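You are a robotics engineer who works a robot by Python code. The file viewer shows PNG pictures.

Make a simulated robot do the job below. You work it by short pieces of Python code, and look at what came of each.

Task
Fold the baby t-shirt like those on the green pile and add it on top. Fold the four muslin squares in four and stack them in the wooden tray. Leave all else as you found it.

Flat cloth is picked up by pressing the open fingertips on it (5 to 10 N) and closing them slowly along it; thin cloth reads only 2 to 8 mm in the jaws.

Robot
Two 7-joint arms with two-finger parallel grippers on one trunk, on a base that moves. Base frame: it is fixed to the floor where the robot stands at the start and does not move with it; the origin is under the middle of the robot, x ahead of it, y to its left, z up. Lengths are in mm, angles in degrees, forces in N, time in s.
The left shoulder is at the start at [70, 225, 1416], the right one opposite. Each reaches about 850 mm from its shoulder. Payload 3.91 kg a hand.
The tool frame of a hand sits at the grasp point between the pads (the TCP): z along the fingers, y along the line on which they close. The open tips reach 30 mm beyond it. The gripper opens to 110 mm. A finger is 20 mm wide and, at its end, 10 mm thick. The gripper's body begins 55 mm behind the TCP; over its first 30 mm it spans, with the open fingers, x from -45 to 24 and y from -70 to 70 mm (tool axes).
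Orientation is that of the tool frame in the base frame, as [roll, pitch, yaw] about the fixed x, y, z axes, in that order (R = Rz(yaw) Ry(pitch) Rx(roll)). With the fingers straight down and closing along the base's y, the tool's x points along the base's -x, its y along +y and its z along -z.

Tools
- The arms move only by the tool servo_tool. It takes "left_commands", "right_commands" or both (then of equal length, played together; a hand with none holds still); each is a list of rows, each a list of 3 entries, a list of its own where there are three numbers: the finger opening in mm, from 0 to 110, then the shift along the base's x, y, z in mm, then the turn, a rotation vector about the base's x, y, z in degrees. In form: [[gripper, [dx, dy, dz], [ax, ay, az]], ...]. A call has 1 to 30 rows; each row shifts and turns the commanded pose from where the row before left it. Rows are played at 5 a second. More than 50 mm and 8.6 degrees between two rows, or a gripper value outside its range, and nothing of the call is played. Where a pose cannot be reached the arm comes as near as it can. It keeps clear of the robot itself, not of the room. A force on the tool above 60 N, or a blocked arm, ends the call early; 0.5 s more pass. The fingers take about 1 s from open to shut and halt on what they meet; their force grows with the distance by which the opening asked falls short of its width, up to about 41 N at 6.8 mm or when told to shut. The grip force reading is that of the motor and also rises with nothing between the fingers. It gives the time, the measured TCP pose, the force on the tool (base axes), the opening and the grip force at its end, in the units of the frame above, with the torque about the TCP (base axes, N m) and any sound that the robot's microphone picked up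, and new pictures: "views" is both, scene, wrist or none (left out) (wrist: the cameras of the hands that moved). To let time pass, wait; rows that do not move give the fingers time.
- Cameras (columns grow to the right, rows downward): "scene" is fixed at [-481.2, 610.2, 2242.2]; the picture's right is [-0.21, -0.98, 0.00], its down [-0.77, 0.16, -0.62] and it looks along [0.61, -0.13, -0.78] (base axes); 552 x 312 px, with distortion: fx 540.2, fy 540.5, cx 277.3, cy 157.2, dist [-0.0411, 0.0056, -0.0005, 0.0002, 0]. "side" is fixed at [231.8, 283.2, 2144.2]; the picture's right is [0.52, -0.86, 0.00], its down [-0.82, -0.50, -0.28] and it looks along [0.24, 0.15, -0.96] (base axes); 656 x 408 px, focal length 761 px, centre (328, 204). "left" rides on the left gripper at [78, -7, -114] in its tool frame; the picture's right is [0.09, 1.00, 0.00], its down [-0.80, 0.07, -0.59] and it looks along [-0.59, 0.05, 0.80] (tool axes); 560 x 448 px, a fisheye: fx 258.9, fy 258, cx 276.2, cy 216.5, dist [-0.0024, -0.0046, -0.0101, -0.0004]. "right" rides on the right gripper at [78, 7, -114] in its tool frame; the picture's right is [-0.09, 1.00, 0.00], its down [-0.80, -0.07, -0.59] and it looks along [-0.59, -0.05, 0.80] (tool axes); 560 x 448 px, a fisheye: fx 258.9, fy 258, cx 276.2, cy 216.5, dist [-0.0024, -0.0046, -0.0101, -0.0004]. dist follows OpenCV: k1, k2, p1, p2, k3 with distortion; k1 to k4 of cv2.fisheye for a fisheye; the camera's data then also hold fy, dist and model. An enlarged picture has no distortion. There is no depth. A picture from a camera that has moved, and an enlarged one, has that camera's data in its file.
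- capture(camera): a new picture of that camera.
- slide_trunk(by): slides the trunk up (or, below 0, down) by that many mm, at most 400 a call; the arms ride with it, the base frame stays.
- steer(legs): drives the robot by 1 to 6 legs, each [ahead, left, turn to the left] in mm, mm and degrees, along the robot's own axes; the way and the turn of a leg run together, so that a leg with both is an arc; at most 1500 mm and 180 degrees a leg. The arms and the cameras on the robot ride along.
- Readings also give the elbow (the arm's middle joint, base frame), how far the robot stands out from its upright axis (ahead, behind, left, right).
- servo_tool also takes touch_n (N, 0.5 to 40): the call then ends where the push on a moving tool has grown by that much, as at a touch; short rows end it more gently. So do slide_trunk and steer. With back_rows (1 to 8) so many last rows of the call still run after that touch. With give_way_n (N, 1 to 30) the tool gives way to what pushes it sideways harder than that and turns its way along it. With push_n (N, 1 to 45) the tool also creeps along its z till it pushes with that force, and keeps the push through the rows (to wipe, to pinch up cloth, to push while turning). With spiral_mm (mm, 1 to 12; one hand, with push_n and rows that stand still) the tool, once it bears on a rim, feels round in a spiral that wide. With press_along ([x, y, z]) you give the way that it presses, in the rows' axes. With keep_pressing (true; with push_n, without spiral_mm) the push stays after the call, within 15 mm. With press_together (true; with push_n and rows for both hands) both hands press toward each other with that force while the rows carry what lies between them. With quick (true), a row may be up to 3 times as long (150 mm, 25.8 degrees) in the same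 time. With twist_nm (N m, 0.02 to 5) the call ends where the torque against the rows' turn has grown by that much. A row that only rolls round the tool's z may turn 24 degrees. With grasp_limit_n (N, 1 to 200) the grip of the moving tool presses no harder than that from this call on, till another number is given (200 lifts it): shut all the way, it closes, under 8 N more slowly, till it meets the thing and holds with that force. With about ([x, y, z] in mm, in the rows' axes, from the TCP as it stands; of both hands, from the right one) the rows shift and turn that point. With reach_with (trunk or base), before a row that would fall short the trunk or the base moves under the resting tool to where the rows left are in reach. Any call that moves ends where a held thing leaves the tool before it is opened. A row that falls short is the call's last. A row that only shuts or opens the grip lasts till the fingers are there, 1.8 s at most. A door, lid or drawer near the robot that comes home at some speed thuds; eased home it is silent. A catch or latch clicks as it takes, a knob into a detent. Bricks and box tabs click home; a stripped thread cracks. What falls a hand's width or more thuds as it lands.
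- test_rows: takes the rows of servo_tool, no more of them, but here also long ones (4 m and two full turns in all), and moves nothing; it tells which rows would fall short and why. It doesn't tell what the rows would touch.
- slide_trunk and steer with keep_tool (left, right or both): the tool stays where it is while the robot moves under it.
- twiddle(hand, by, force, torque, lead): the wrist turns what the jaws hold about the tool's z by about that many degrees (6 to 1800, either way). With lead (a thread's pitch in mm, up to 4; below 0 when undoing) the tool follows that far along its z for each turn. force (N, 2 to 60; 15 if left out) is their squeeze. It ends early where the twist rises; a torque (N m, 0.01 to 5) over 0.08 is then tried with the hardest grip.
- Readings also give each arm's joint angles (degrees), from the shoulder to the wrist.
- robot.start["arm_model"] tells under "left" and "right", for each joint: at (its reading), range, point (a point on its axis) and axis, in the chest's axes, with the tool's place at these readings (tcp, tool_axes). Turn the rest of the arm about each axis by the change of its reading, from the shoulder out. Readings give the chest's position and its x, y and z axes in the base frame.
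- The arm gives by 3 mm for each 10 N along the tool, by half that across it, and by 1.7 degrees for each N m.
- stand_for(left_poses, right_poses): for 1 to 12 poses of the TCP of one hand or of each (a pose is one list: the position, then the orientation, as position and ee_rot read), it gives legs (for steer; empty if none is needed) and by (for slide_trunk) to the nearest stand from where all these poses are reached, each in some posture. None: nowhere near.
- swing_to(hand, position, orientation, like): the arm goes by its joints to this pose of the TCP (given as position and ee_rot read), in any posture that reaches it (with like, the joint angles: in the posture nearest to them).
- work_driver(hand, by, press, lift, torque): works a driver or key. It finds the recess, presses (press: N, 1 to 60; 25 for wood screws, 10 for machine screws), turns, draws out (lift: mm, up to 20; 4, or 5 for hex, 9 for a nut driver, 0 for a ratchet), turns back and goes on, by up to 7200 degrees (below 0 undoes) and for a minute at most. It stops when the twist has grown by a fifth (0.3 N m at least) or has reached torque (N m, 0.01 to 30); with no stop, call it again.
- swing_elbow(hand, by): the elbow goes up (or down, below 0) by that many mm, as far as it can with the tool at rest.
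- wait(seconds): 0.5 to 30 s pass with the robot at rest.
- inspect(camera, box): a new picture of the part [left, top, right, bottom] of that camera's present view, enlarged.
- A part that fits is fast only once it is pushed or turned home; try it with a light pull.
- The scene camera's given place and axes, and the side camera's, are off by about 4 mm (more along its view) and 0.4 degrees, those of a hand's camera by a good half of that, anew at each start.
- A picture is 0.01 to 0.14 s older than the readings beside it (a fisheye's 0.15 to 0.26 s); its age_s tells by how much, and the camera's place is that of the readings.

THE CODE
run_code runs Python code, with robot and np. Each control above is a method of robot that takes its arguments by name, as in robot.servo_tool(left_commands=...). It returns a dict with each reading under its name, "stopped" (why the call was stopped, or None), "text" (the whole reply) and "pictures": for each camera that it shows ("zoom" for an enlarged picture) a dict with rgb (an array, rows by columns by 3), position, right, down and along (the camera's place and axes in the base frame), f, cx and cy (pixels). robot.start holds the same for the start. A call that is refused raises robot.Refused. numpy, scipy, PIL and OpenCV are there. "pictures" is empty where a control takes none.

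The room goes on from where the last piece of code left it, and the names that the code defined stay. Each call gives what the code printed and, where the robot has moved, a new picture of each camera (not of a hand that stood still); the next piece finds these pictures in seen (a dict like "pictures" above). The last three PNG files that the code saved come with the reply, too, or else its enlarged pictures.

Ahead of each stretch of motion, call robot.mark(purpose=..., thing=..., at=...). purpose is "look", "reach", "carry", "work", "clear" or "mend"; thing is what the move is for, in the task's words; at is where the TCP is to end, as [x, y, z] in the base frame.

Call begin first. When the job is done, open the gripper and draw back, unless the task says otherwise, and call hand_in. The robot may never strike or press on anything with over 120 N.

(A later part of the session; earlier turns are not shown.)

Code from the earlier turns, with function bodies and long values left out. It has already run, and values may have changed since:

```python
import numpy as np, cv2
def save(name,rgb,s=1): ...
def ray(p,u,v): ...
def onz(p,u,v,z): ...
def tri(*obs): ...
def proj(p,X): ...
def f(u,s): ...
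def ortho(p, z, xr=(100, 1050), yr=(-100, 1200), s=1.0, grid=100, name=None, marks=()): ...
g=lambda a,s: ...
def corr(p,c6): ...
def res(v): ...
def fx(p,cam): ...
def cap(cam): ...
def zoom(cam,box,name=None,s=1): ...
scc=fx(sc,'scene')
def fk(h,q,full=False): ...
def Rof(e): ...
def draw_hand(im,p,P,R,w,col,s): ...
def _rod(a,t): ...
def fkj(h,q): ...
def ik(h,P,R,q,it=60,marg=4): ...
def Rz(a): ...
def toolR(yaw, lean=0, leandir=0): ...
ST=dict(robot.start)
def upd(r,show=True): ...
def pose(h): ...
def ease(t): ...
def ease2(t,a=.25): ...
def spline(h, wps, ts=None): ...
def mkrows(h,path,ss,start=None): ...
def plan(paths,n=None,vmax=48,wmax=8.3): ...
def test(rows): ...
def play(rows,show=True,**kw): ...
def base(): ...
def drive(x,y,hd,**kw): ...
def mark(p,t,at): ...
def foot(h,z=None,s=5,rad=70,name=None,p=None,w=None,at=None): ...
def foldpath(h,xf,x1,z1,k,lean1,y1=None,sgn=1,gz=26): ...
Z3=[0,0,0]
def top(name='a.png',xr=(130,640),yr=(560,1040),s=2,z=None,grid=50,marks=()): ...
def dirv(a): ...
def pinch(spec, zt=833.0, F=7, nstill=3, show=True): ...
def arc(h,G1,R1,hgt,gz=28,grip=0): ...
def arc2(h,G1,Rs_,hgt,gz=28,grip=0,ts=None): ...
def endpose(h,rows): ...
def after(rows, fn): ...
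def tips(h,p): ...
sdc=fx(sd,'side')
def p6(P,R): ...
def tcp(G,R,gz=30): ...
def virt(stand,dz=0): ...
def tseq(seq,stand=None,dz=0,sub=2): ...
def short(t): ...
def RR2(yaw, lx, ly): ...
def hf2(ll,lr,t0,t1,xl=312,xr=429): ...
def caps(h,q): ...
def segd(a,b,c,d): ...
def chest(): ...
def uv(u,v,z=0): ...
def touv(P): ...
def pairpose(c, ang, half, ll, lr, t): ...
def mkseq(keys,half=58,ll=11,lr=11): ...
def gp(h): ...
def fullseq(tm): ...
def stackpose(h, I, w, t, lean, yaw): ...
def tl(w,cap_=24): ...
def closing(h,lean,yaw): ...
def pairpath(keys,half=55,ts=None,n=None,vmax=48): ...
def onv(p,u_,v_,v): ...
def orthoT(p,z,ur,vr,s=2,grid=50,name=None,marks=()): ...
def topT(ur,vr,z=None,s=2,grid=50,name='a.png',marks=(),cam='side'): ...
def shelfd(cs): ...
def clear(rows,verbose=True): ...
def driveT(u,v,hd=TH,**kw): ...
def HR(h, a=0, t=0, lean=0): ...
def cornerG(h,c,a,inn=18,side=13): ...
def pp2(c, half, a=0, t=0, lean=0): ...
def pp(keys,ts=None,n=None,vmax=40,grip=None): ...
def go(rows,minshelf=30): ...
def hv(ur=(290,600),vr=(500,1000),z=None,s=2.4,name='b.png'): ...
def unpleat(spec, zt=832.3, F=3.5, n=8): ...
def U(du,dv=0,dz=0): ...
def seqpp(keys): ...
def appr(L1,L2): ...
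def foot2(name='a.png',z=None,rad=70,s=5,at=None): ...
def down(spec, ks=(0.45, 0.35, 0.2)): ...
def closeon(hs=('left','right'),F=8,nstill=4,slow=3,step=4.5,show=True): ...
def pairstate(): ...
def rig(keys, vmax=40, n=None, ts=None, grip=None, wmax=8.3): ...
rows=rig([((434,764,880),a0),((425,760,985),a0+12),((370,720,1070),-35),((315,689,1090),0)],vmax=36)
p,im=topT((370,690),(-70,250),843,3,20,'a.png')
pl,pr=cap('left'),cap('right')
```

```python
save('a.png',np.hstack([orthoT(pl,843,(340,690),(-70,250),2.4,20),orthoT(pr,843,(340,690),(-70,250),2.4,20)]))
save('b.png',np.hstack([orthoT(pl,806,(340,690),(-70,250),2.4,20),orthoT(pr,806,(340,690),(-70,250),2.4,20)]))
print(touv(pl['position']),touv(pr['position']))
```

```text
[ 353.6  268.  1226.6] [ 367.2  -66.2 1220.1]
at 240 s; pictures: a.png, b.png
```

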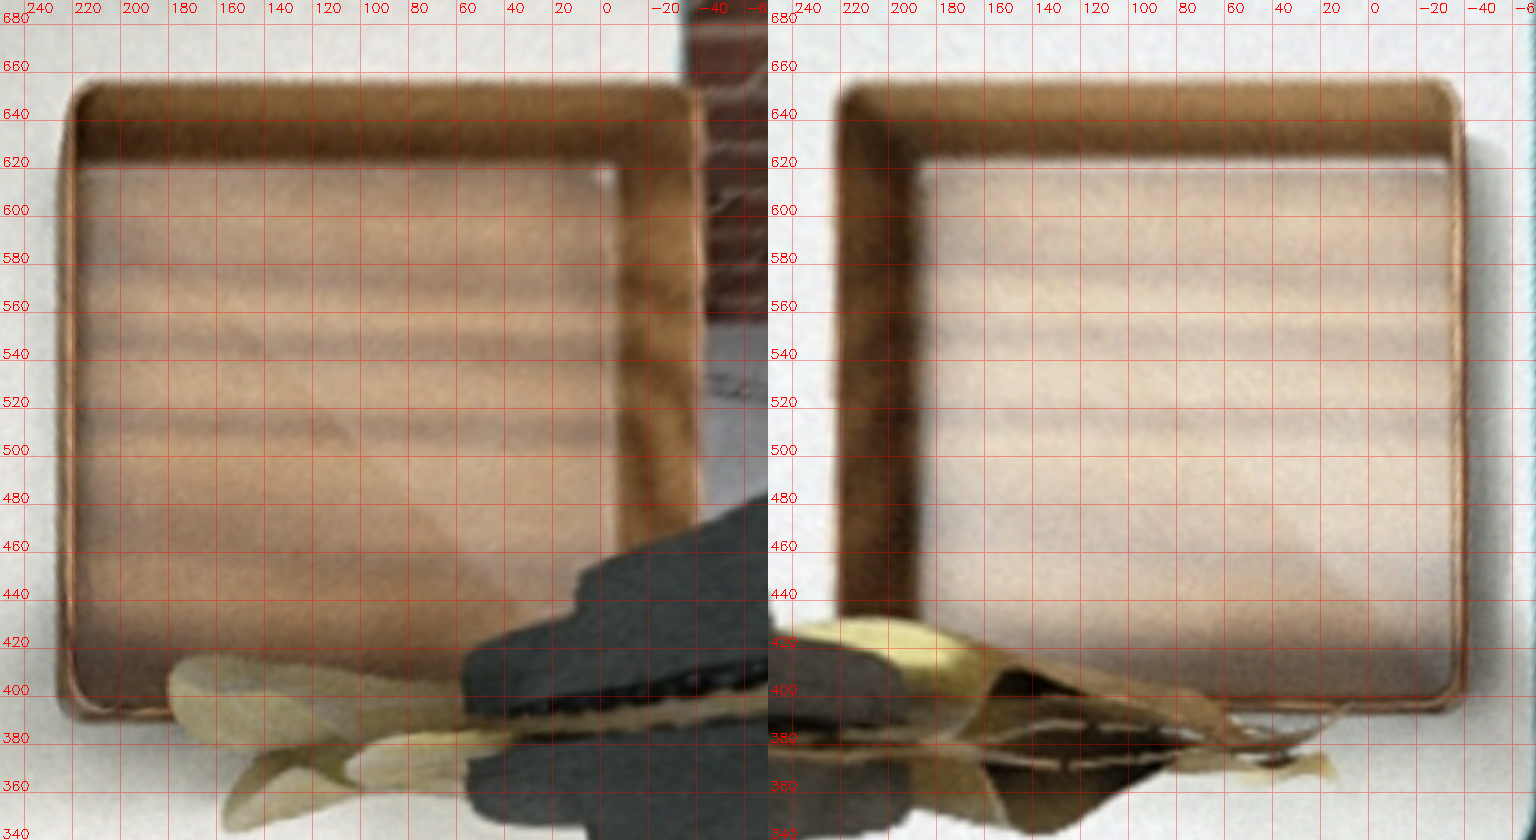

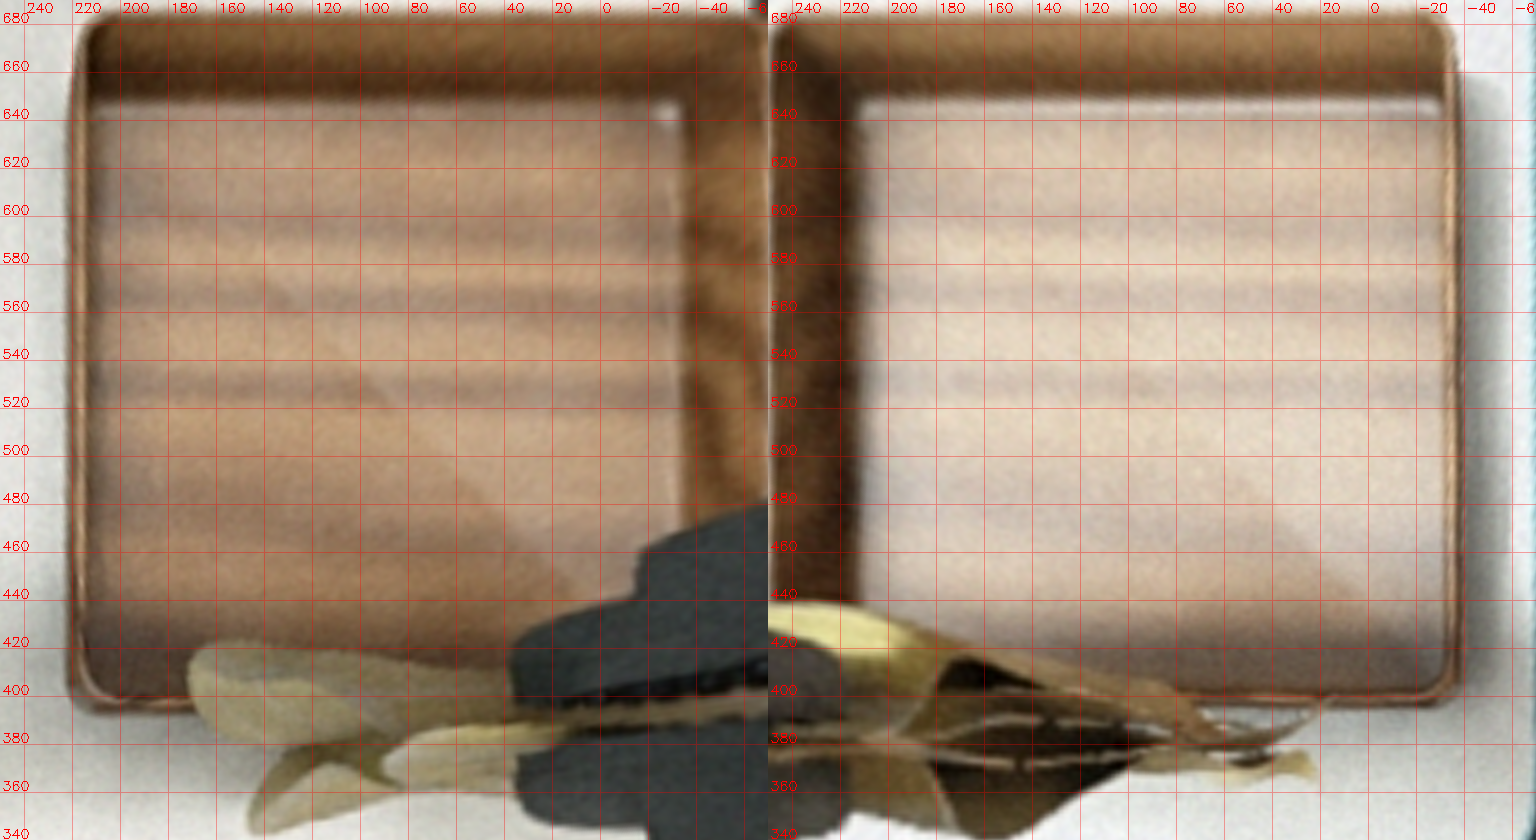

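```python
def vtest(fn,dz):
    # plan rows from the pose that a trunk slide by dz would give, and test them from here
    keep=dict(ST)
    for h in('left','right'): ST[h+'_position']=np.array(ST[h+'_position'])+[0,0,dz]
    try: rows=fn()
    finally: ST.update(keep)
    clear(rows);test(rows);return rows
def laykeys(zf,t=-20,v=94,ue=586):
    return [((352,v+2,987),0,t*.2),((400,v,979),0,t*.45),((470,v,946),0,t*.7),((520,v,902),0,t*.9),((ue-25,v,zf+44),0,t),((ue,v,zf+8),0,t)]
for dz,t in[(-70,-20),(-70,-12),(-100,-20)]:
    print(dz,t);vtest(lambda:rig(laykeys(806,t),vmax=24),dz)
```

```text
-70 -20
arms (16, 19, 'j5', 'j5') shelf 108 lowest link 1047 ik err 0.209
25 rows: left hand would fall short: row 20, 21, 22, 23, 24 (row 20: joint 3 at its end (1 is at the shoulder); short by 5.0 mm and 0.0 degrees; another posture of the arm reaches the last pose; with reach_with the robot looks for a place from which the rows are in reach)
right hand would fall short: row 22, 23, 24 (row 22: joint 3 at its end (1 is at the shoulder); short by 6.0 mm and 0.0 degrees; another posture of the arm reaches the last pose; with reach_with the robot looks for a place from which the rows are in reach)
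-70 -12
arms (26, 25, 'j5', 'j5') shelf 121 lowest link 1048 ik err 0.025
25 rows: every row is in reach
-100 -20
arms (13, 18, 'j5', 'j5') shelf 87 lowest link 1071 ik err 0.155
23 rows: left hand would fall short: row 20, 21, 22 (row 20: joint 3 at its end (1 is at the shoulder); short by 11.0 mm and 0.0 degrees; another posture of the arm reaches the last pose; with reach_with the robot looks for a place from which the rows are in reach)
right hand would fall short: row 22 (row 22: joint 3 at its end (1 is at the shoulder); short by 3.0 mm and 0.0 degrees; another posture of the arm reaches the last pose; with reach_with the robot looks for a place from which the rows are in reach)
at 243 s; pictures: scene, side
```

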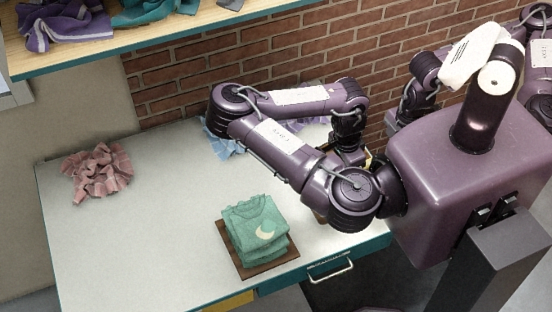

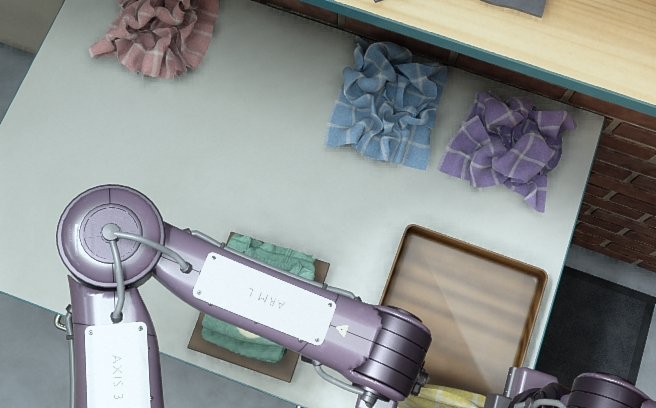

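```python
mark('carry','yellow muslin square',uv(592,17,843))
upd(robot.slide_trunk(by=-70.),False)
rows=rig(laykeys(806,-12),vmax=24)
if go(rows):
    print(pairstate())
    pl,pr=cap('left'),cap('right')
    save('a.png',np.hstack([pl['rgb'],pr['rgb']]),1.4)
    save('b.png',np.hstack([orthoT(pl,811,(380,680),(60,240),3,20),orthoT(pr,811,(380,680),(-60,120),3,20)]))
```

```text
arms (27, 23, 'j5', 'j5') shelf 172 lowest link 978 ik err 0.019
25 rows: every row is in reach
t=249.8 stop=None
 l p=[548.5, 280.8, 844.1] rot=[-169.1, 4.8, 103.2] F=[0.9, -2.6, 2.2] w=4.2 gf=7.9 q=[68.5, -14.6, -147.6, 16.5, -49.9, 48.8, 56.1] el=[317.0, 310.0, 1231.0]
 r p=[578.9, 130.4, 845.2] rot=[168.1, 9.6, -79.5] F=[-1.2, -0.6, 6.2] w=2.9 gf=41.6 q=[71.0, -1.1, -129.3, 26.4, -55.2, 38.6, 41.5] el=[407.0, -21.0, 1242.0]
 | left joints allow a turn about the tool's z of: [230.0, -20.0] / right joints allow a turn about the tool's z of: [140.0, -230.0]
(array([586.9,  94.4, 815.5]), np.float64(0.11789238406212128), np.float64(72.90797504015389), np.float64(-1.599999999999909))
at 250 s; pictures: scene, right, left, side, a.png, b.png
```

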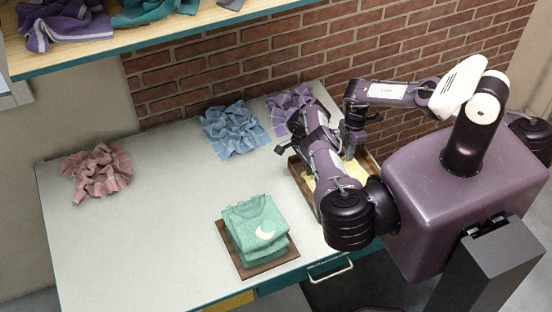

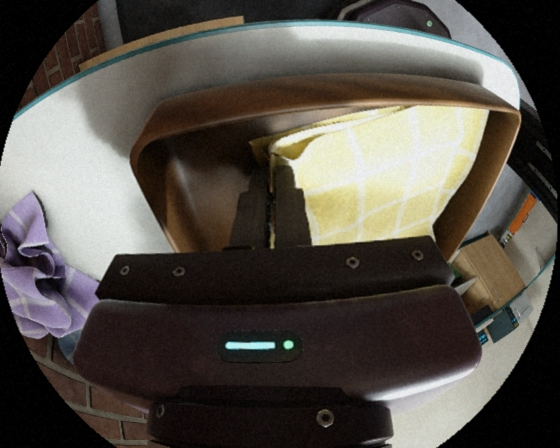

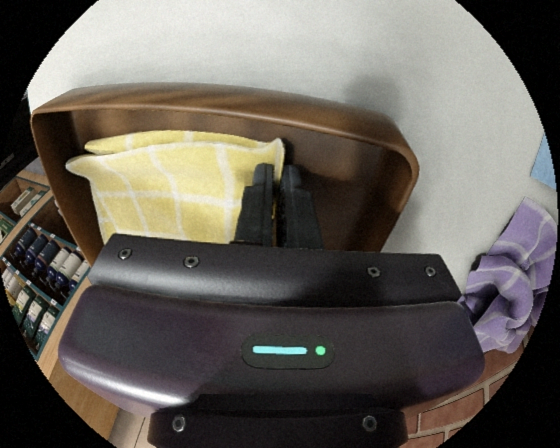

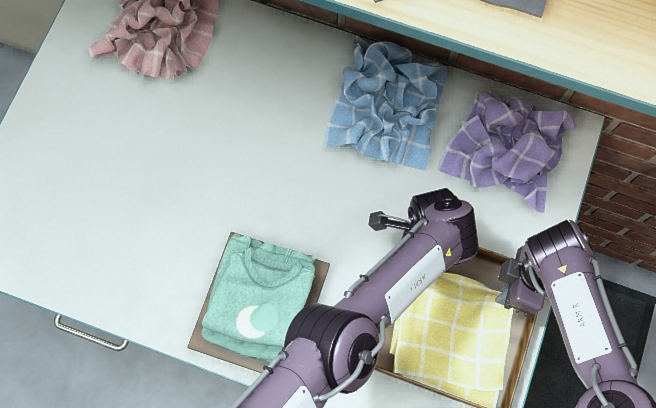

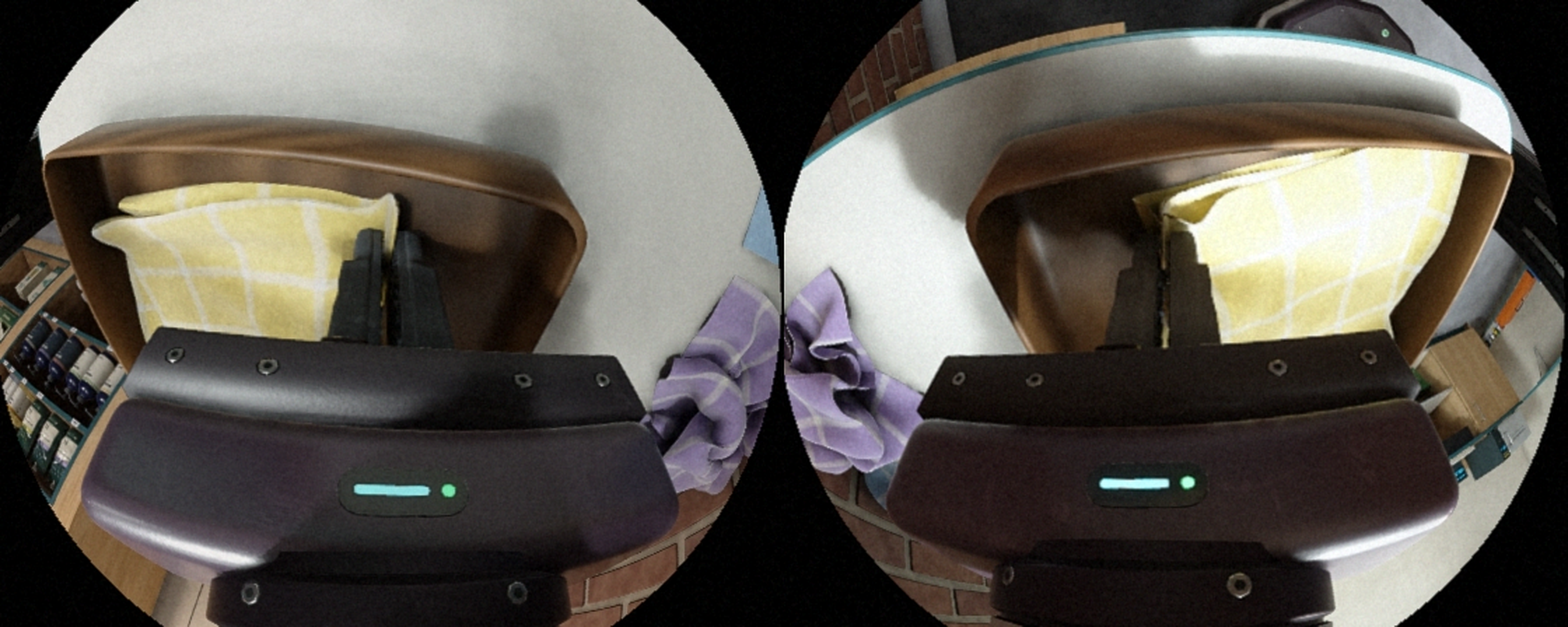

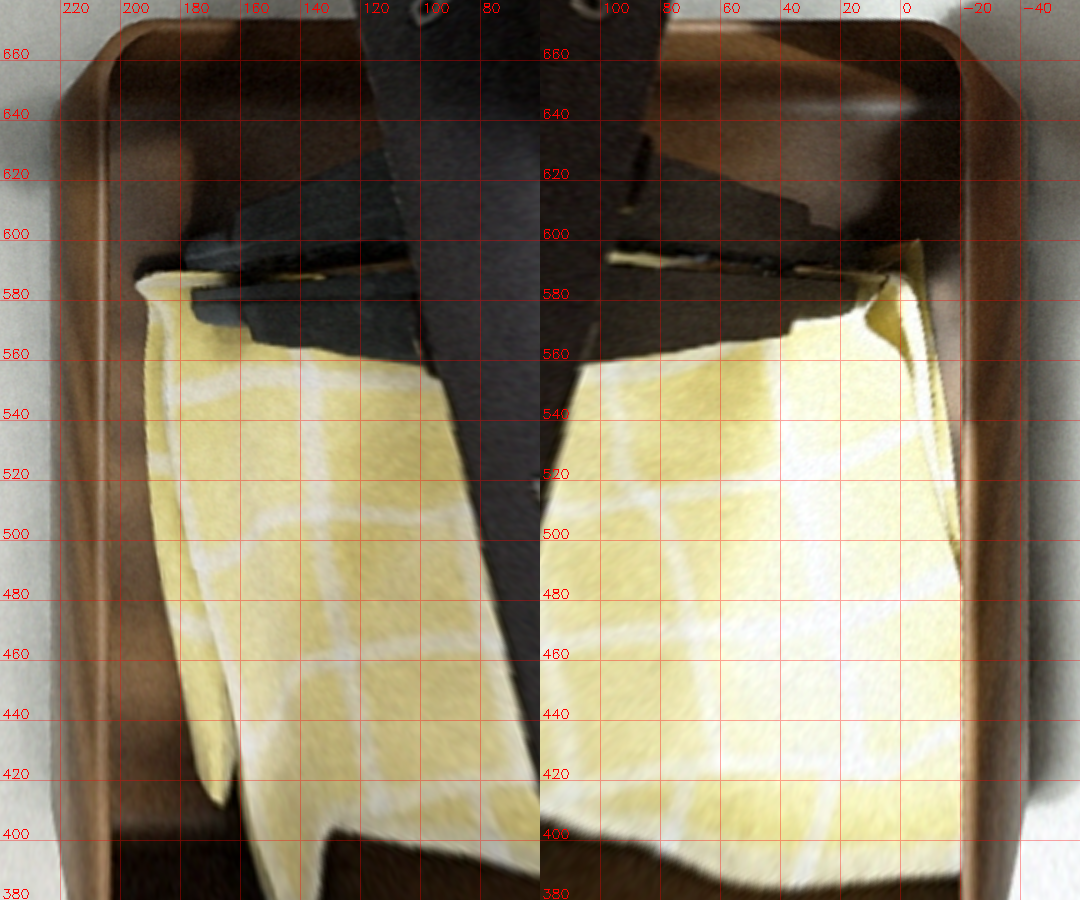

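```python
p,im=topT((370,690),(-70,250),815,3,20,'a.png')
zoom('left',[20,90,330,260],'b.png',1.3);zoom('right',[220,70,540,270],'c.png',1.3);
```

```text
at 250 s; pictures: a.png, b.png, c.png
```

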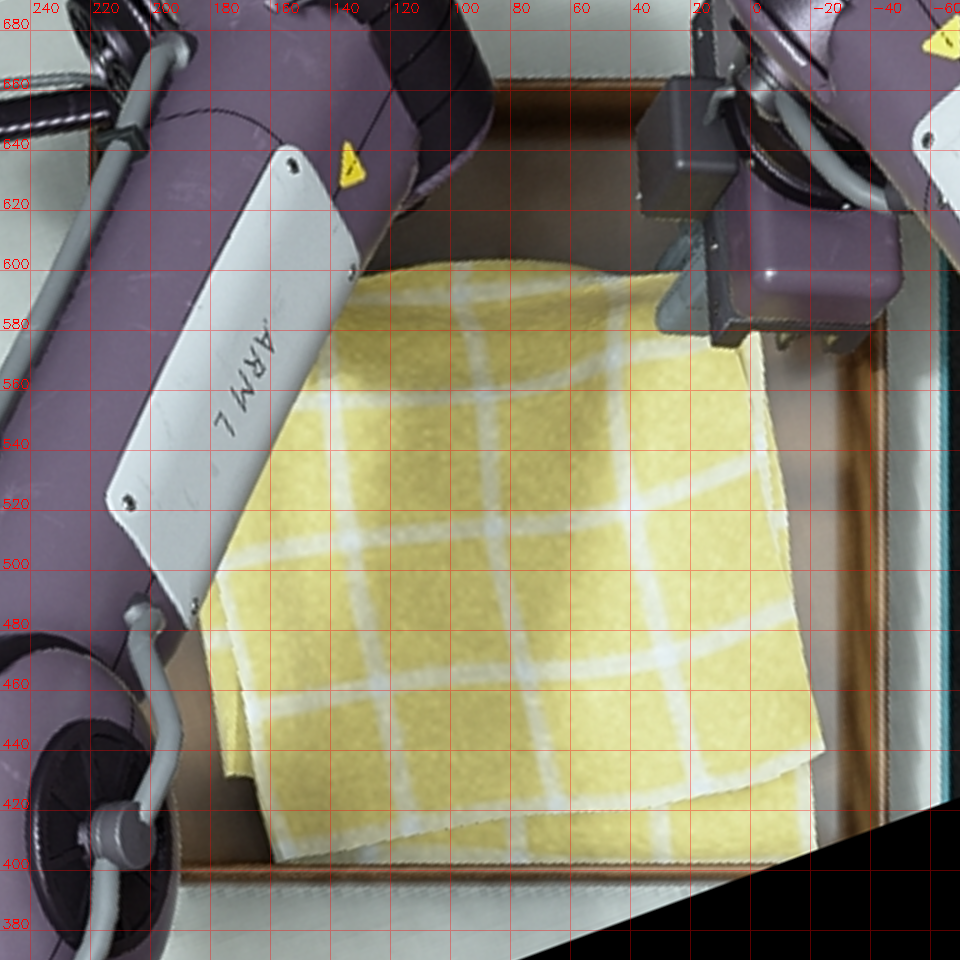

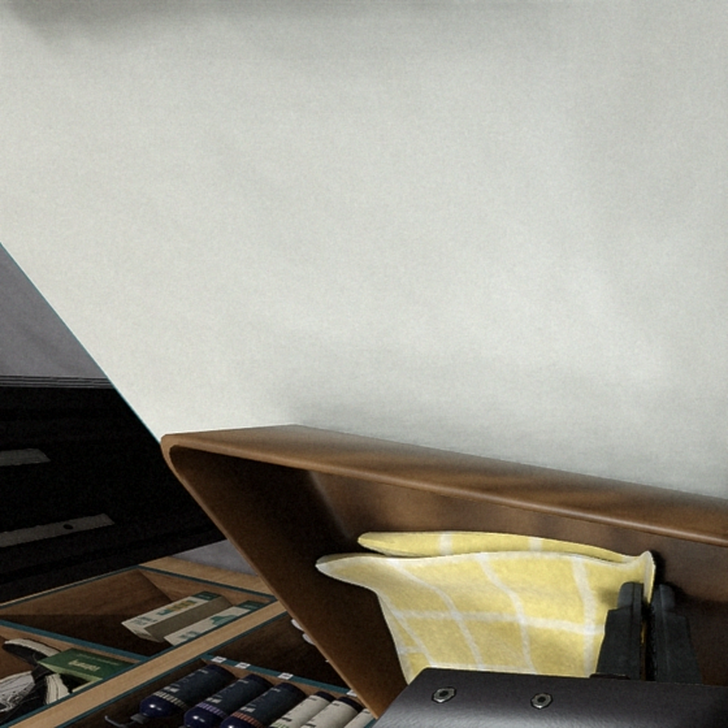

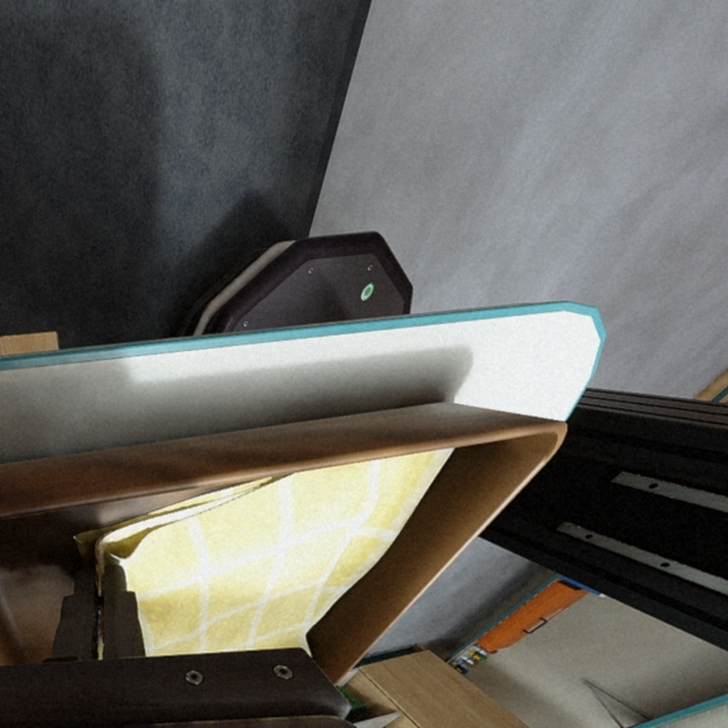

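```python
r0=rig([((601,99,815),-2,4)],n=4)
def rel():
    return {h:[[14,Z3,Z3],[26,U(-2,0,1),Z3],[26,U(0,0,6),Z3],[26,U(4,0,12),Z3],[26,U(7,0,14),Z3],[26,U(8,0,16),Z3],[26,U(4,0,20),Z3]] for h in('left','right')}
rows=after(r0,rel)
def back():
    Rl=HR('left',0,0,5);Rr_=HR('right',0,0,5)
    return plan({'left':spline('left',[(tcp(uv(560,215,925),Rl),Rl,26)]),'right':spline('right',[(tcp(uv(590,-10,925),Rr_),Rr_,26)])},vmax=30)
allr=after(rows,back);clear(allr)
if test(allr):
    mark('carry','yellow muslin square',endpose('right',r0['right'])[0]);play(r0,show=False)
    mark('clear','yellow muslin square',endpose('right',allr['right'][4:])[0]);play({h:rr[4:] for h,rr in allr.items()})
    pl,pr=cap('left'),cap('right')
    save('a.png',np.hstack([pl['rgb'],pr['rgb']]),1.4)
    p,im=topT((370,690),(-70,250),812,3,20,'b.png')
```

```text
arms (33, 1, 'j5', 'j5') shelf 140 lowest link 980 ik err 0.002
16 rows: every row is in reach
t=255.6 stop=None
 l p=[508.3, 320.6, 953.7] rot=[-179.2, 4.5, 101.1] F=[0.9, -0.4, 1.1] w=26.2 gf=0.0 q=[90.5, 19.1, -118.5, 77.0, -59.8, 9.4, 58.7] el=[309.0, 480.0, 1344.0]
 r p=[584.3, 98.9, 950.3] rot=[-180.0, 4.8, -79.2] F=[-1.9, 0.1, 1.1] w=25.9 gf=0.1 q=[86.8, 23.9, -114.1, 71.3, -60.7, 8.8, 51.0] el=[435.0, -144.0, 1327.0]
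 | left joints allow a turn about the tool's z of: [240.0, -130.0] / right joints allow a turn about the tool's z of: [130.0, -240.0]
at 256 s; pictures: scene, right, left, side, a.png, b.png
```

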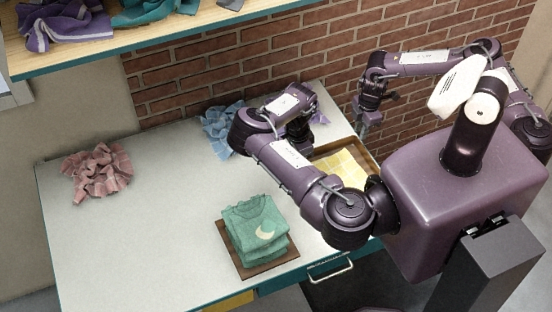

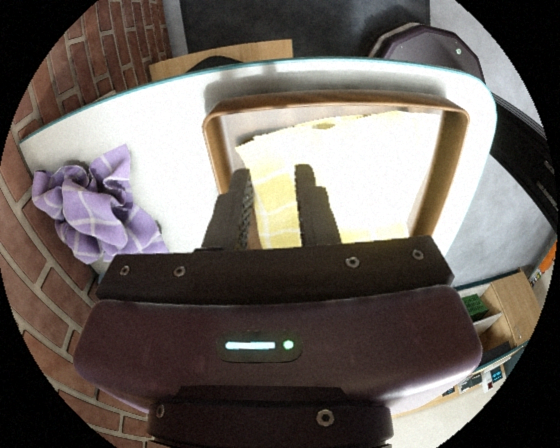

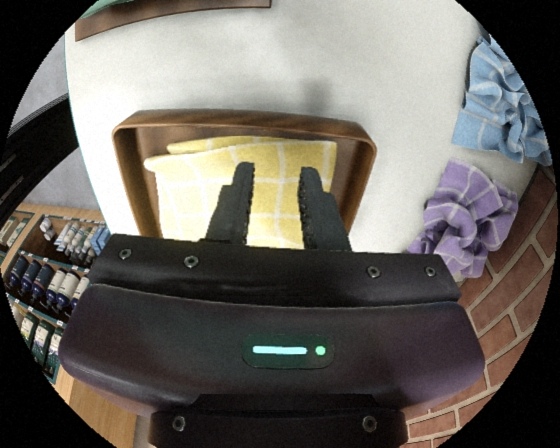

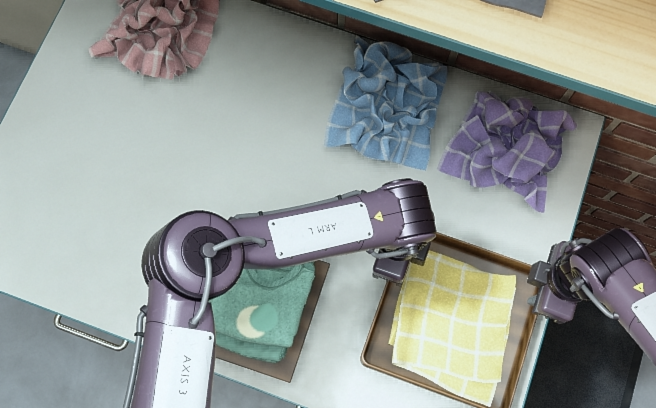

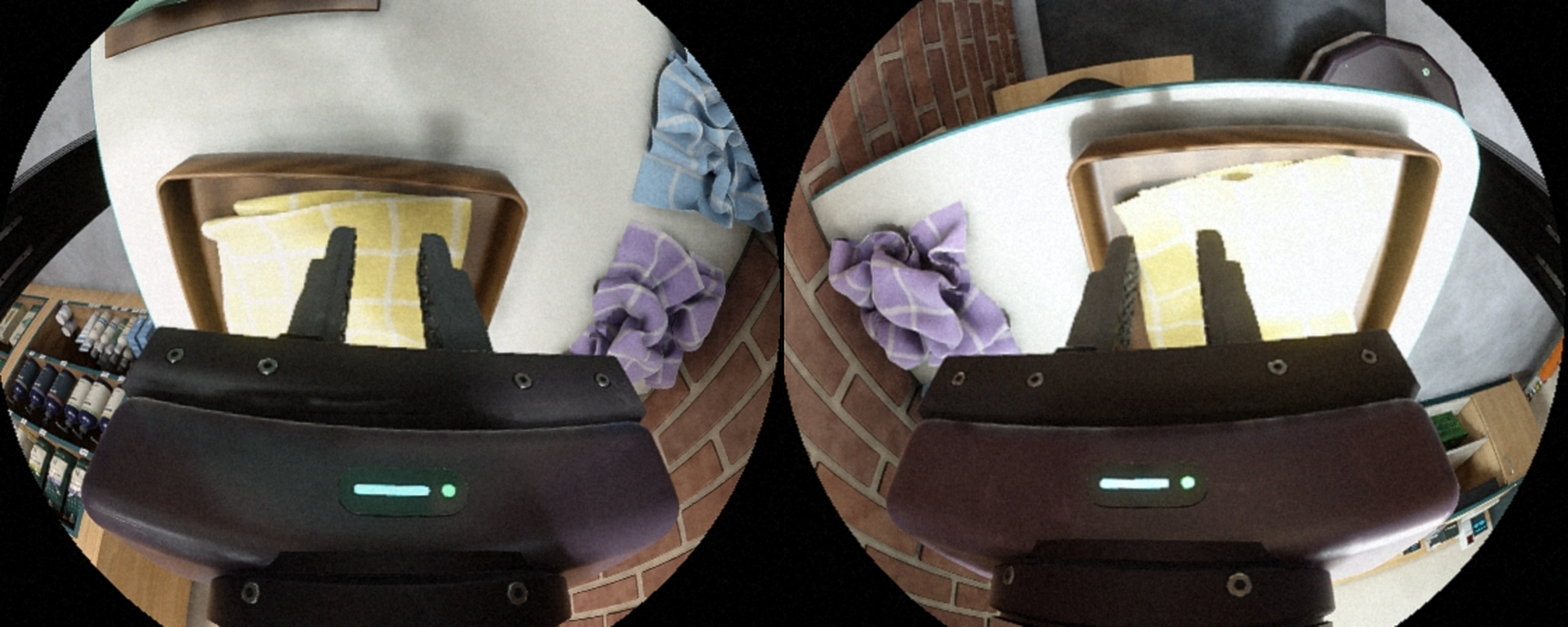

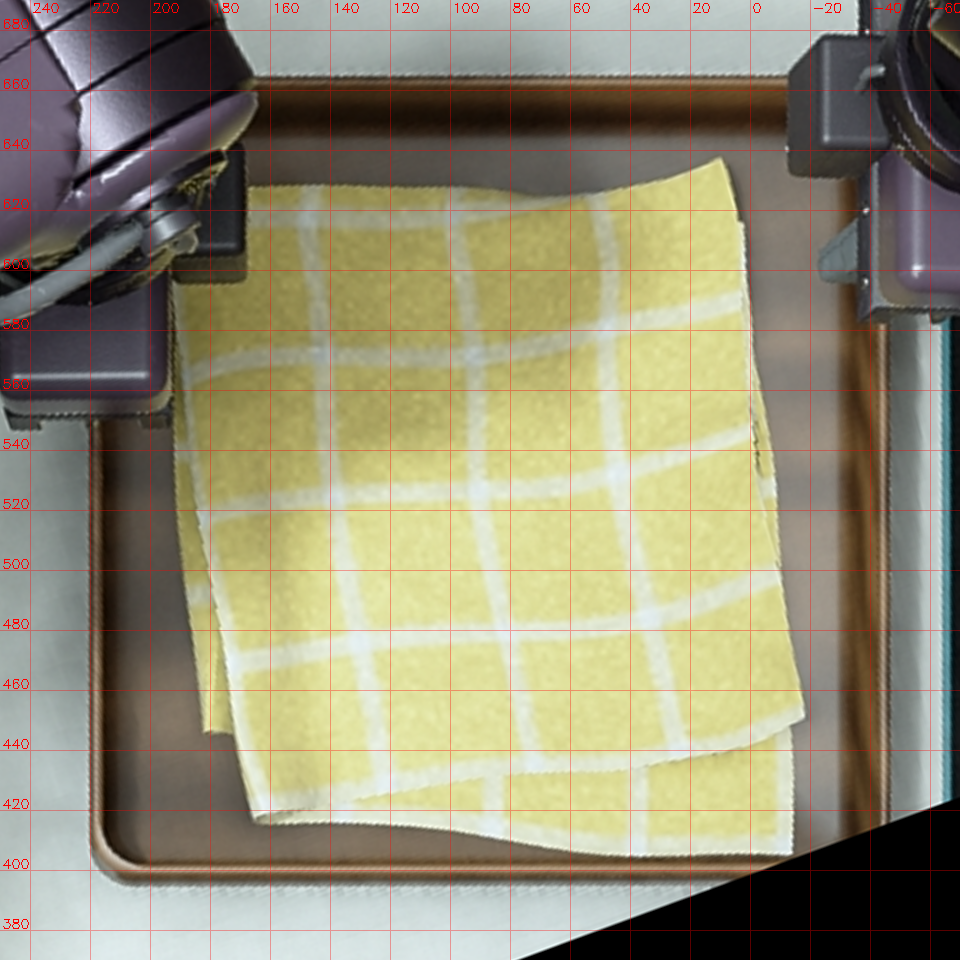

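```python
zoom('right',[330,95,460,165],'a.png',1.6);zoom('right',[225,105,355,175],'b.png',1.6);zoom('left',[130,120,260,200],'c.png',1.5);
```

```text
at 256 s; pictures: a.png, b.png, c.png
```

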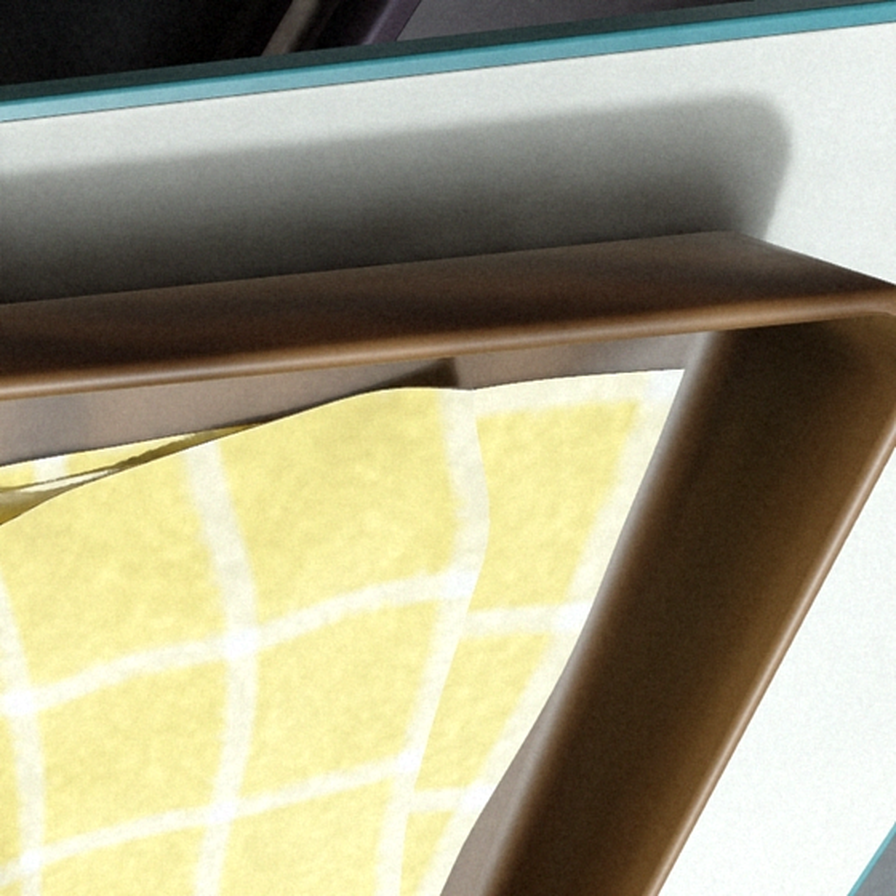

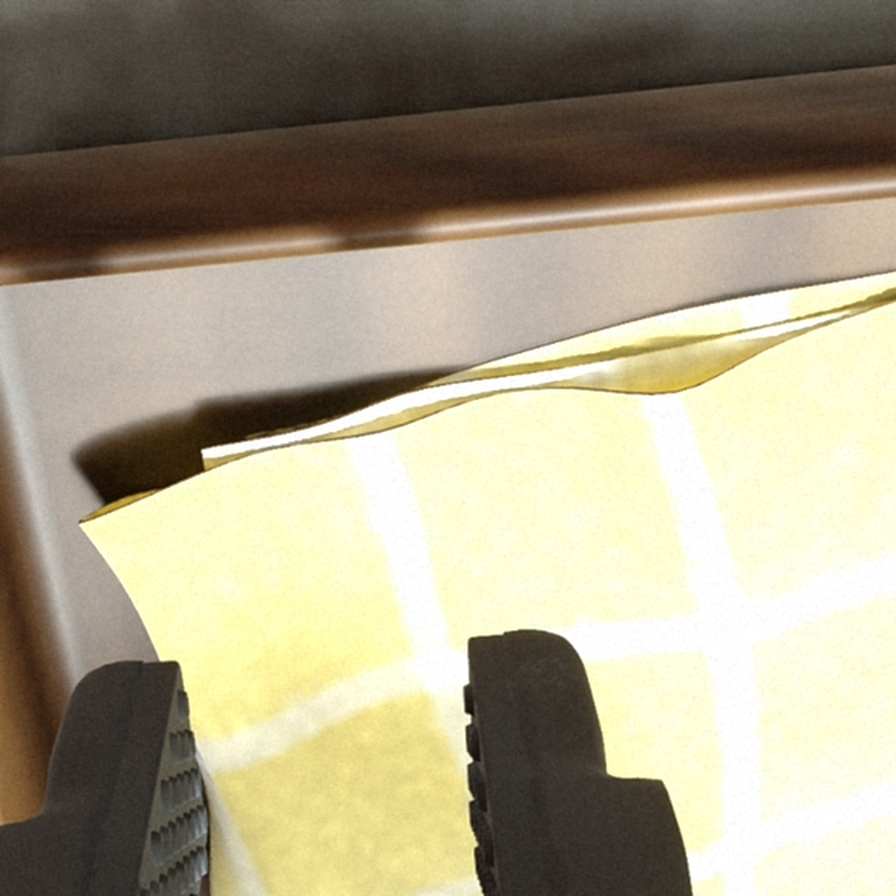

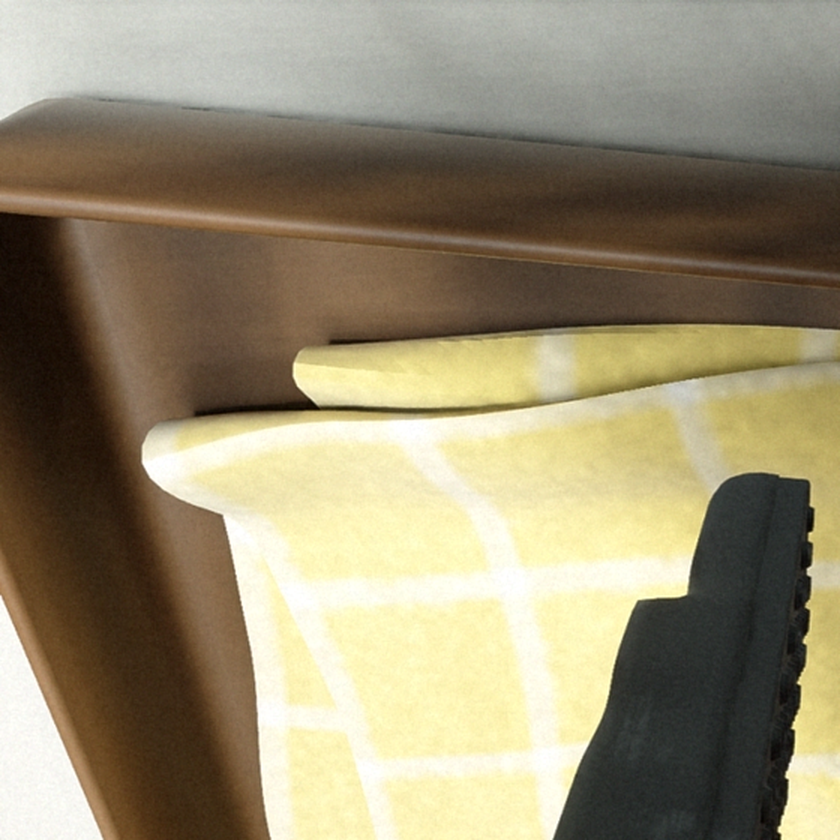

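```python
p,im=topT((720,990),(670,960),806,4,20,'a.png')
c=np.array([uv(u,v,806) for u in(730,990) for v in(670,950)]);px=proj(scc,c);lo=px.min(0);hi=px.max(0)
ps=zoom('scene',[lo[0],lo[1]-8,hi[0],hi[1]],'b.png',1.4)
print(ST['trunk travel left (down, up)'],touv(np.r_[base()[:2],0]))
```

```text
[-846.0, 94.0] [43.4 97.1  0. ]
at 256 s; pictures: a.png, b.png
```

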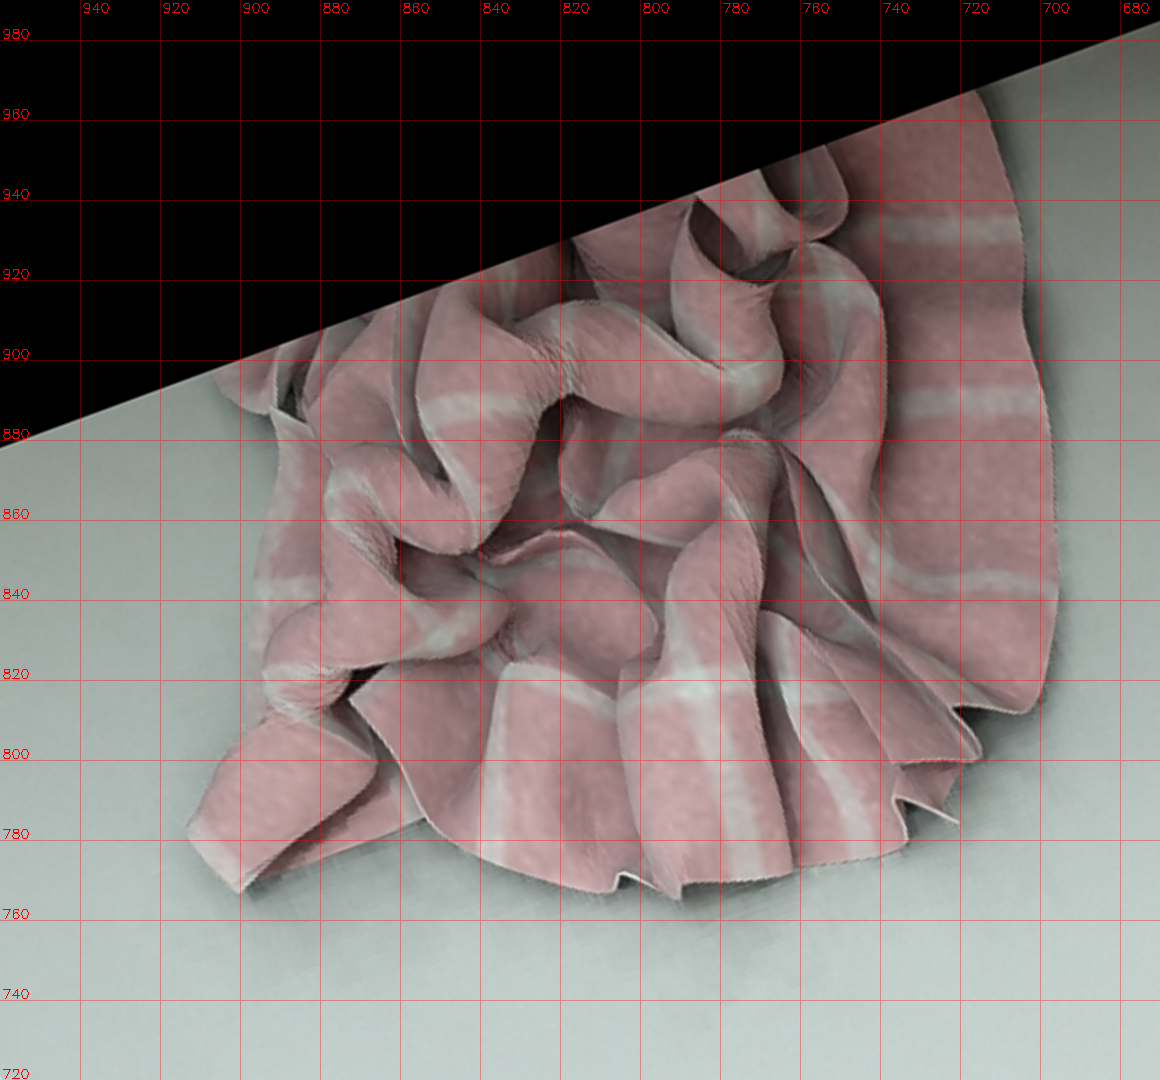

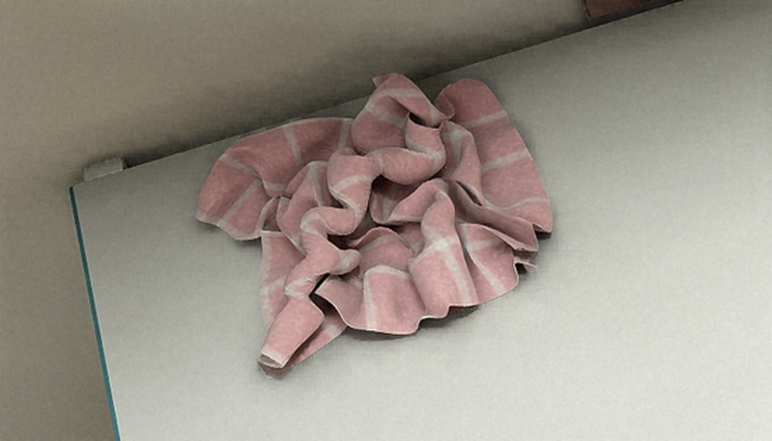

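```python
b=touv(np.r_[base()[:2],0])
Rl=HR('left',0,4,5);Rr_=HR('right',0,4,5)
rows=plan({'left':spline('left',[(tcp(uv(b[0]+560,b[1]+105,955),Rl),Rl,46)]),'right':spline('right',[(tcp(uv(b[0]+570,b[1]-95,955),Rr_),Rr_,46)])},vmax=30)
mark('reach','pink muslin square',uv(760,715,935))
if go(rows):
    driveT(190,810)
    upd(robot.slide_trunk(by=-55.))
    print(touv(gp('left')),touv(gp('right')))
    pl,pr=cap('left'),cap('right')
    save('a.png',np.hstack([pl['rgb'],pr['rgb']]),1.4)
```

```text
arms (113, 2, 'j6', 'j6') shelf 113 lowest link 1107 ik err 0.002
2 rows: every row is in reach
t=257.6 stop=None
 l p=[553.9, 315.1, 981.7] rot=[176.3, 5.1, 100.8] F=[-1.1, 1.1, 1.5] w=46.4 gf=0.0 q=[92.4, 15.6, -117.1, 70.8, -59.9, 10.1, 56.7] el=[318.0, 463.0, 1354.0]
 r p=[600.3, 116.7, 984.5] rot=[-176.0, 5.0, -78.8] F=[-0.2, -0.3, -0.7] w=46.1 gf=0.0 q=[91.0, 23.3, -114.0, 73.1, -60.5, 8.1, 53.3] el=[436.0, -141.0, 1347.0]
 | left joints allow a turn about the tool's z of: [250.0, -130.0] / right joints allow a turn about the tool's z of: [130.0, -240.0]
t=262.4 stop=None
 l p=[580.4, 1020.4, 978.7] rot=[176.2, 4.8, 98.8] F=[0.7, 1.2, 1.1] w=46.4 gf=0.2 q=[93.1, 19.0, -116.9, 74.4, -59.3, 8.8, 56.9] el=[339.0, 1193.0, 1357.0]
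 r p=[618.0, 820.6, 981.8] rot=[-176.2, 4.8, -80.8] F=[-0.9, -1.3, 0.0] w=46.1 gf=0.0 q=[91.6, 22.0, -113.6, 74.6, -61.8, 6.8, 55.5] el=[443.0, 576.0, 1351.0]
[ 37.7 831.6  10.1]
t=263.6 stop=None
 l p=[579.9, 1019.9, 924.7] rot=[176.2, 4.8, 98.8] F=[1.0, -0.5, 1.5] w=46.4 gf=0.1 q=[93.2, 19.0, -116.9, 74.6, -59.4, 8.8, 56.9] el=[339.0, 1193.0, 1302.0]
 r p=[617.3, 820.0, 927.7] rot=[-176.1, 4.8, -80.9] F=[-0.2, -0.8, 0.4] w=46.1 gf=0.1 q=[91.9, 22.1, -113.7, 74.9, -61.7, 6.9, 55.7] el=[442.9, 575.0, 1296.0]
[767.3 886.6 894.9] [765.7 688.2 897.9]
at 264 s; pictures: scene, right, left, side, a.png
```

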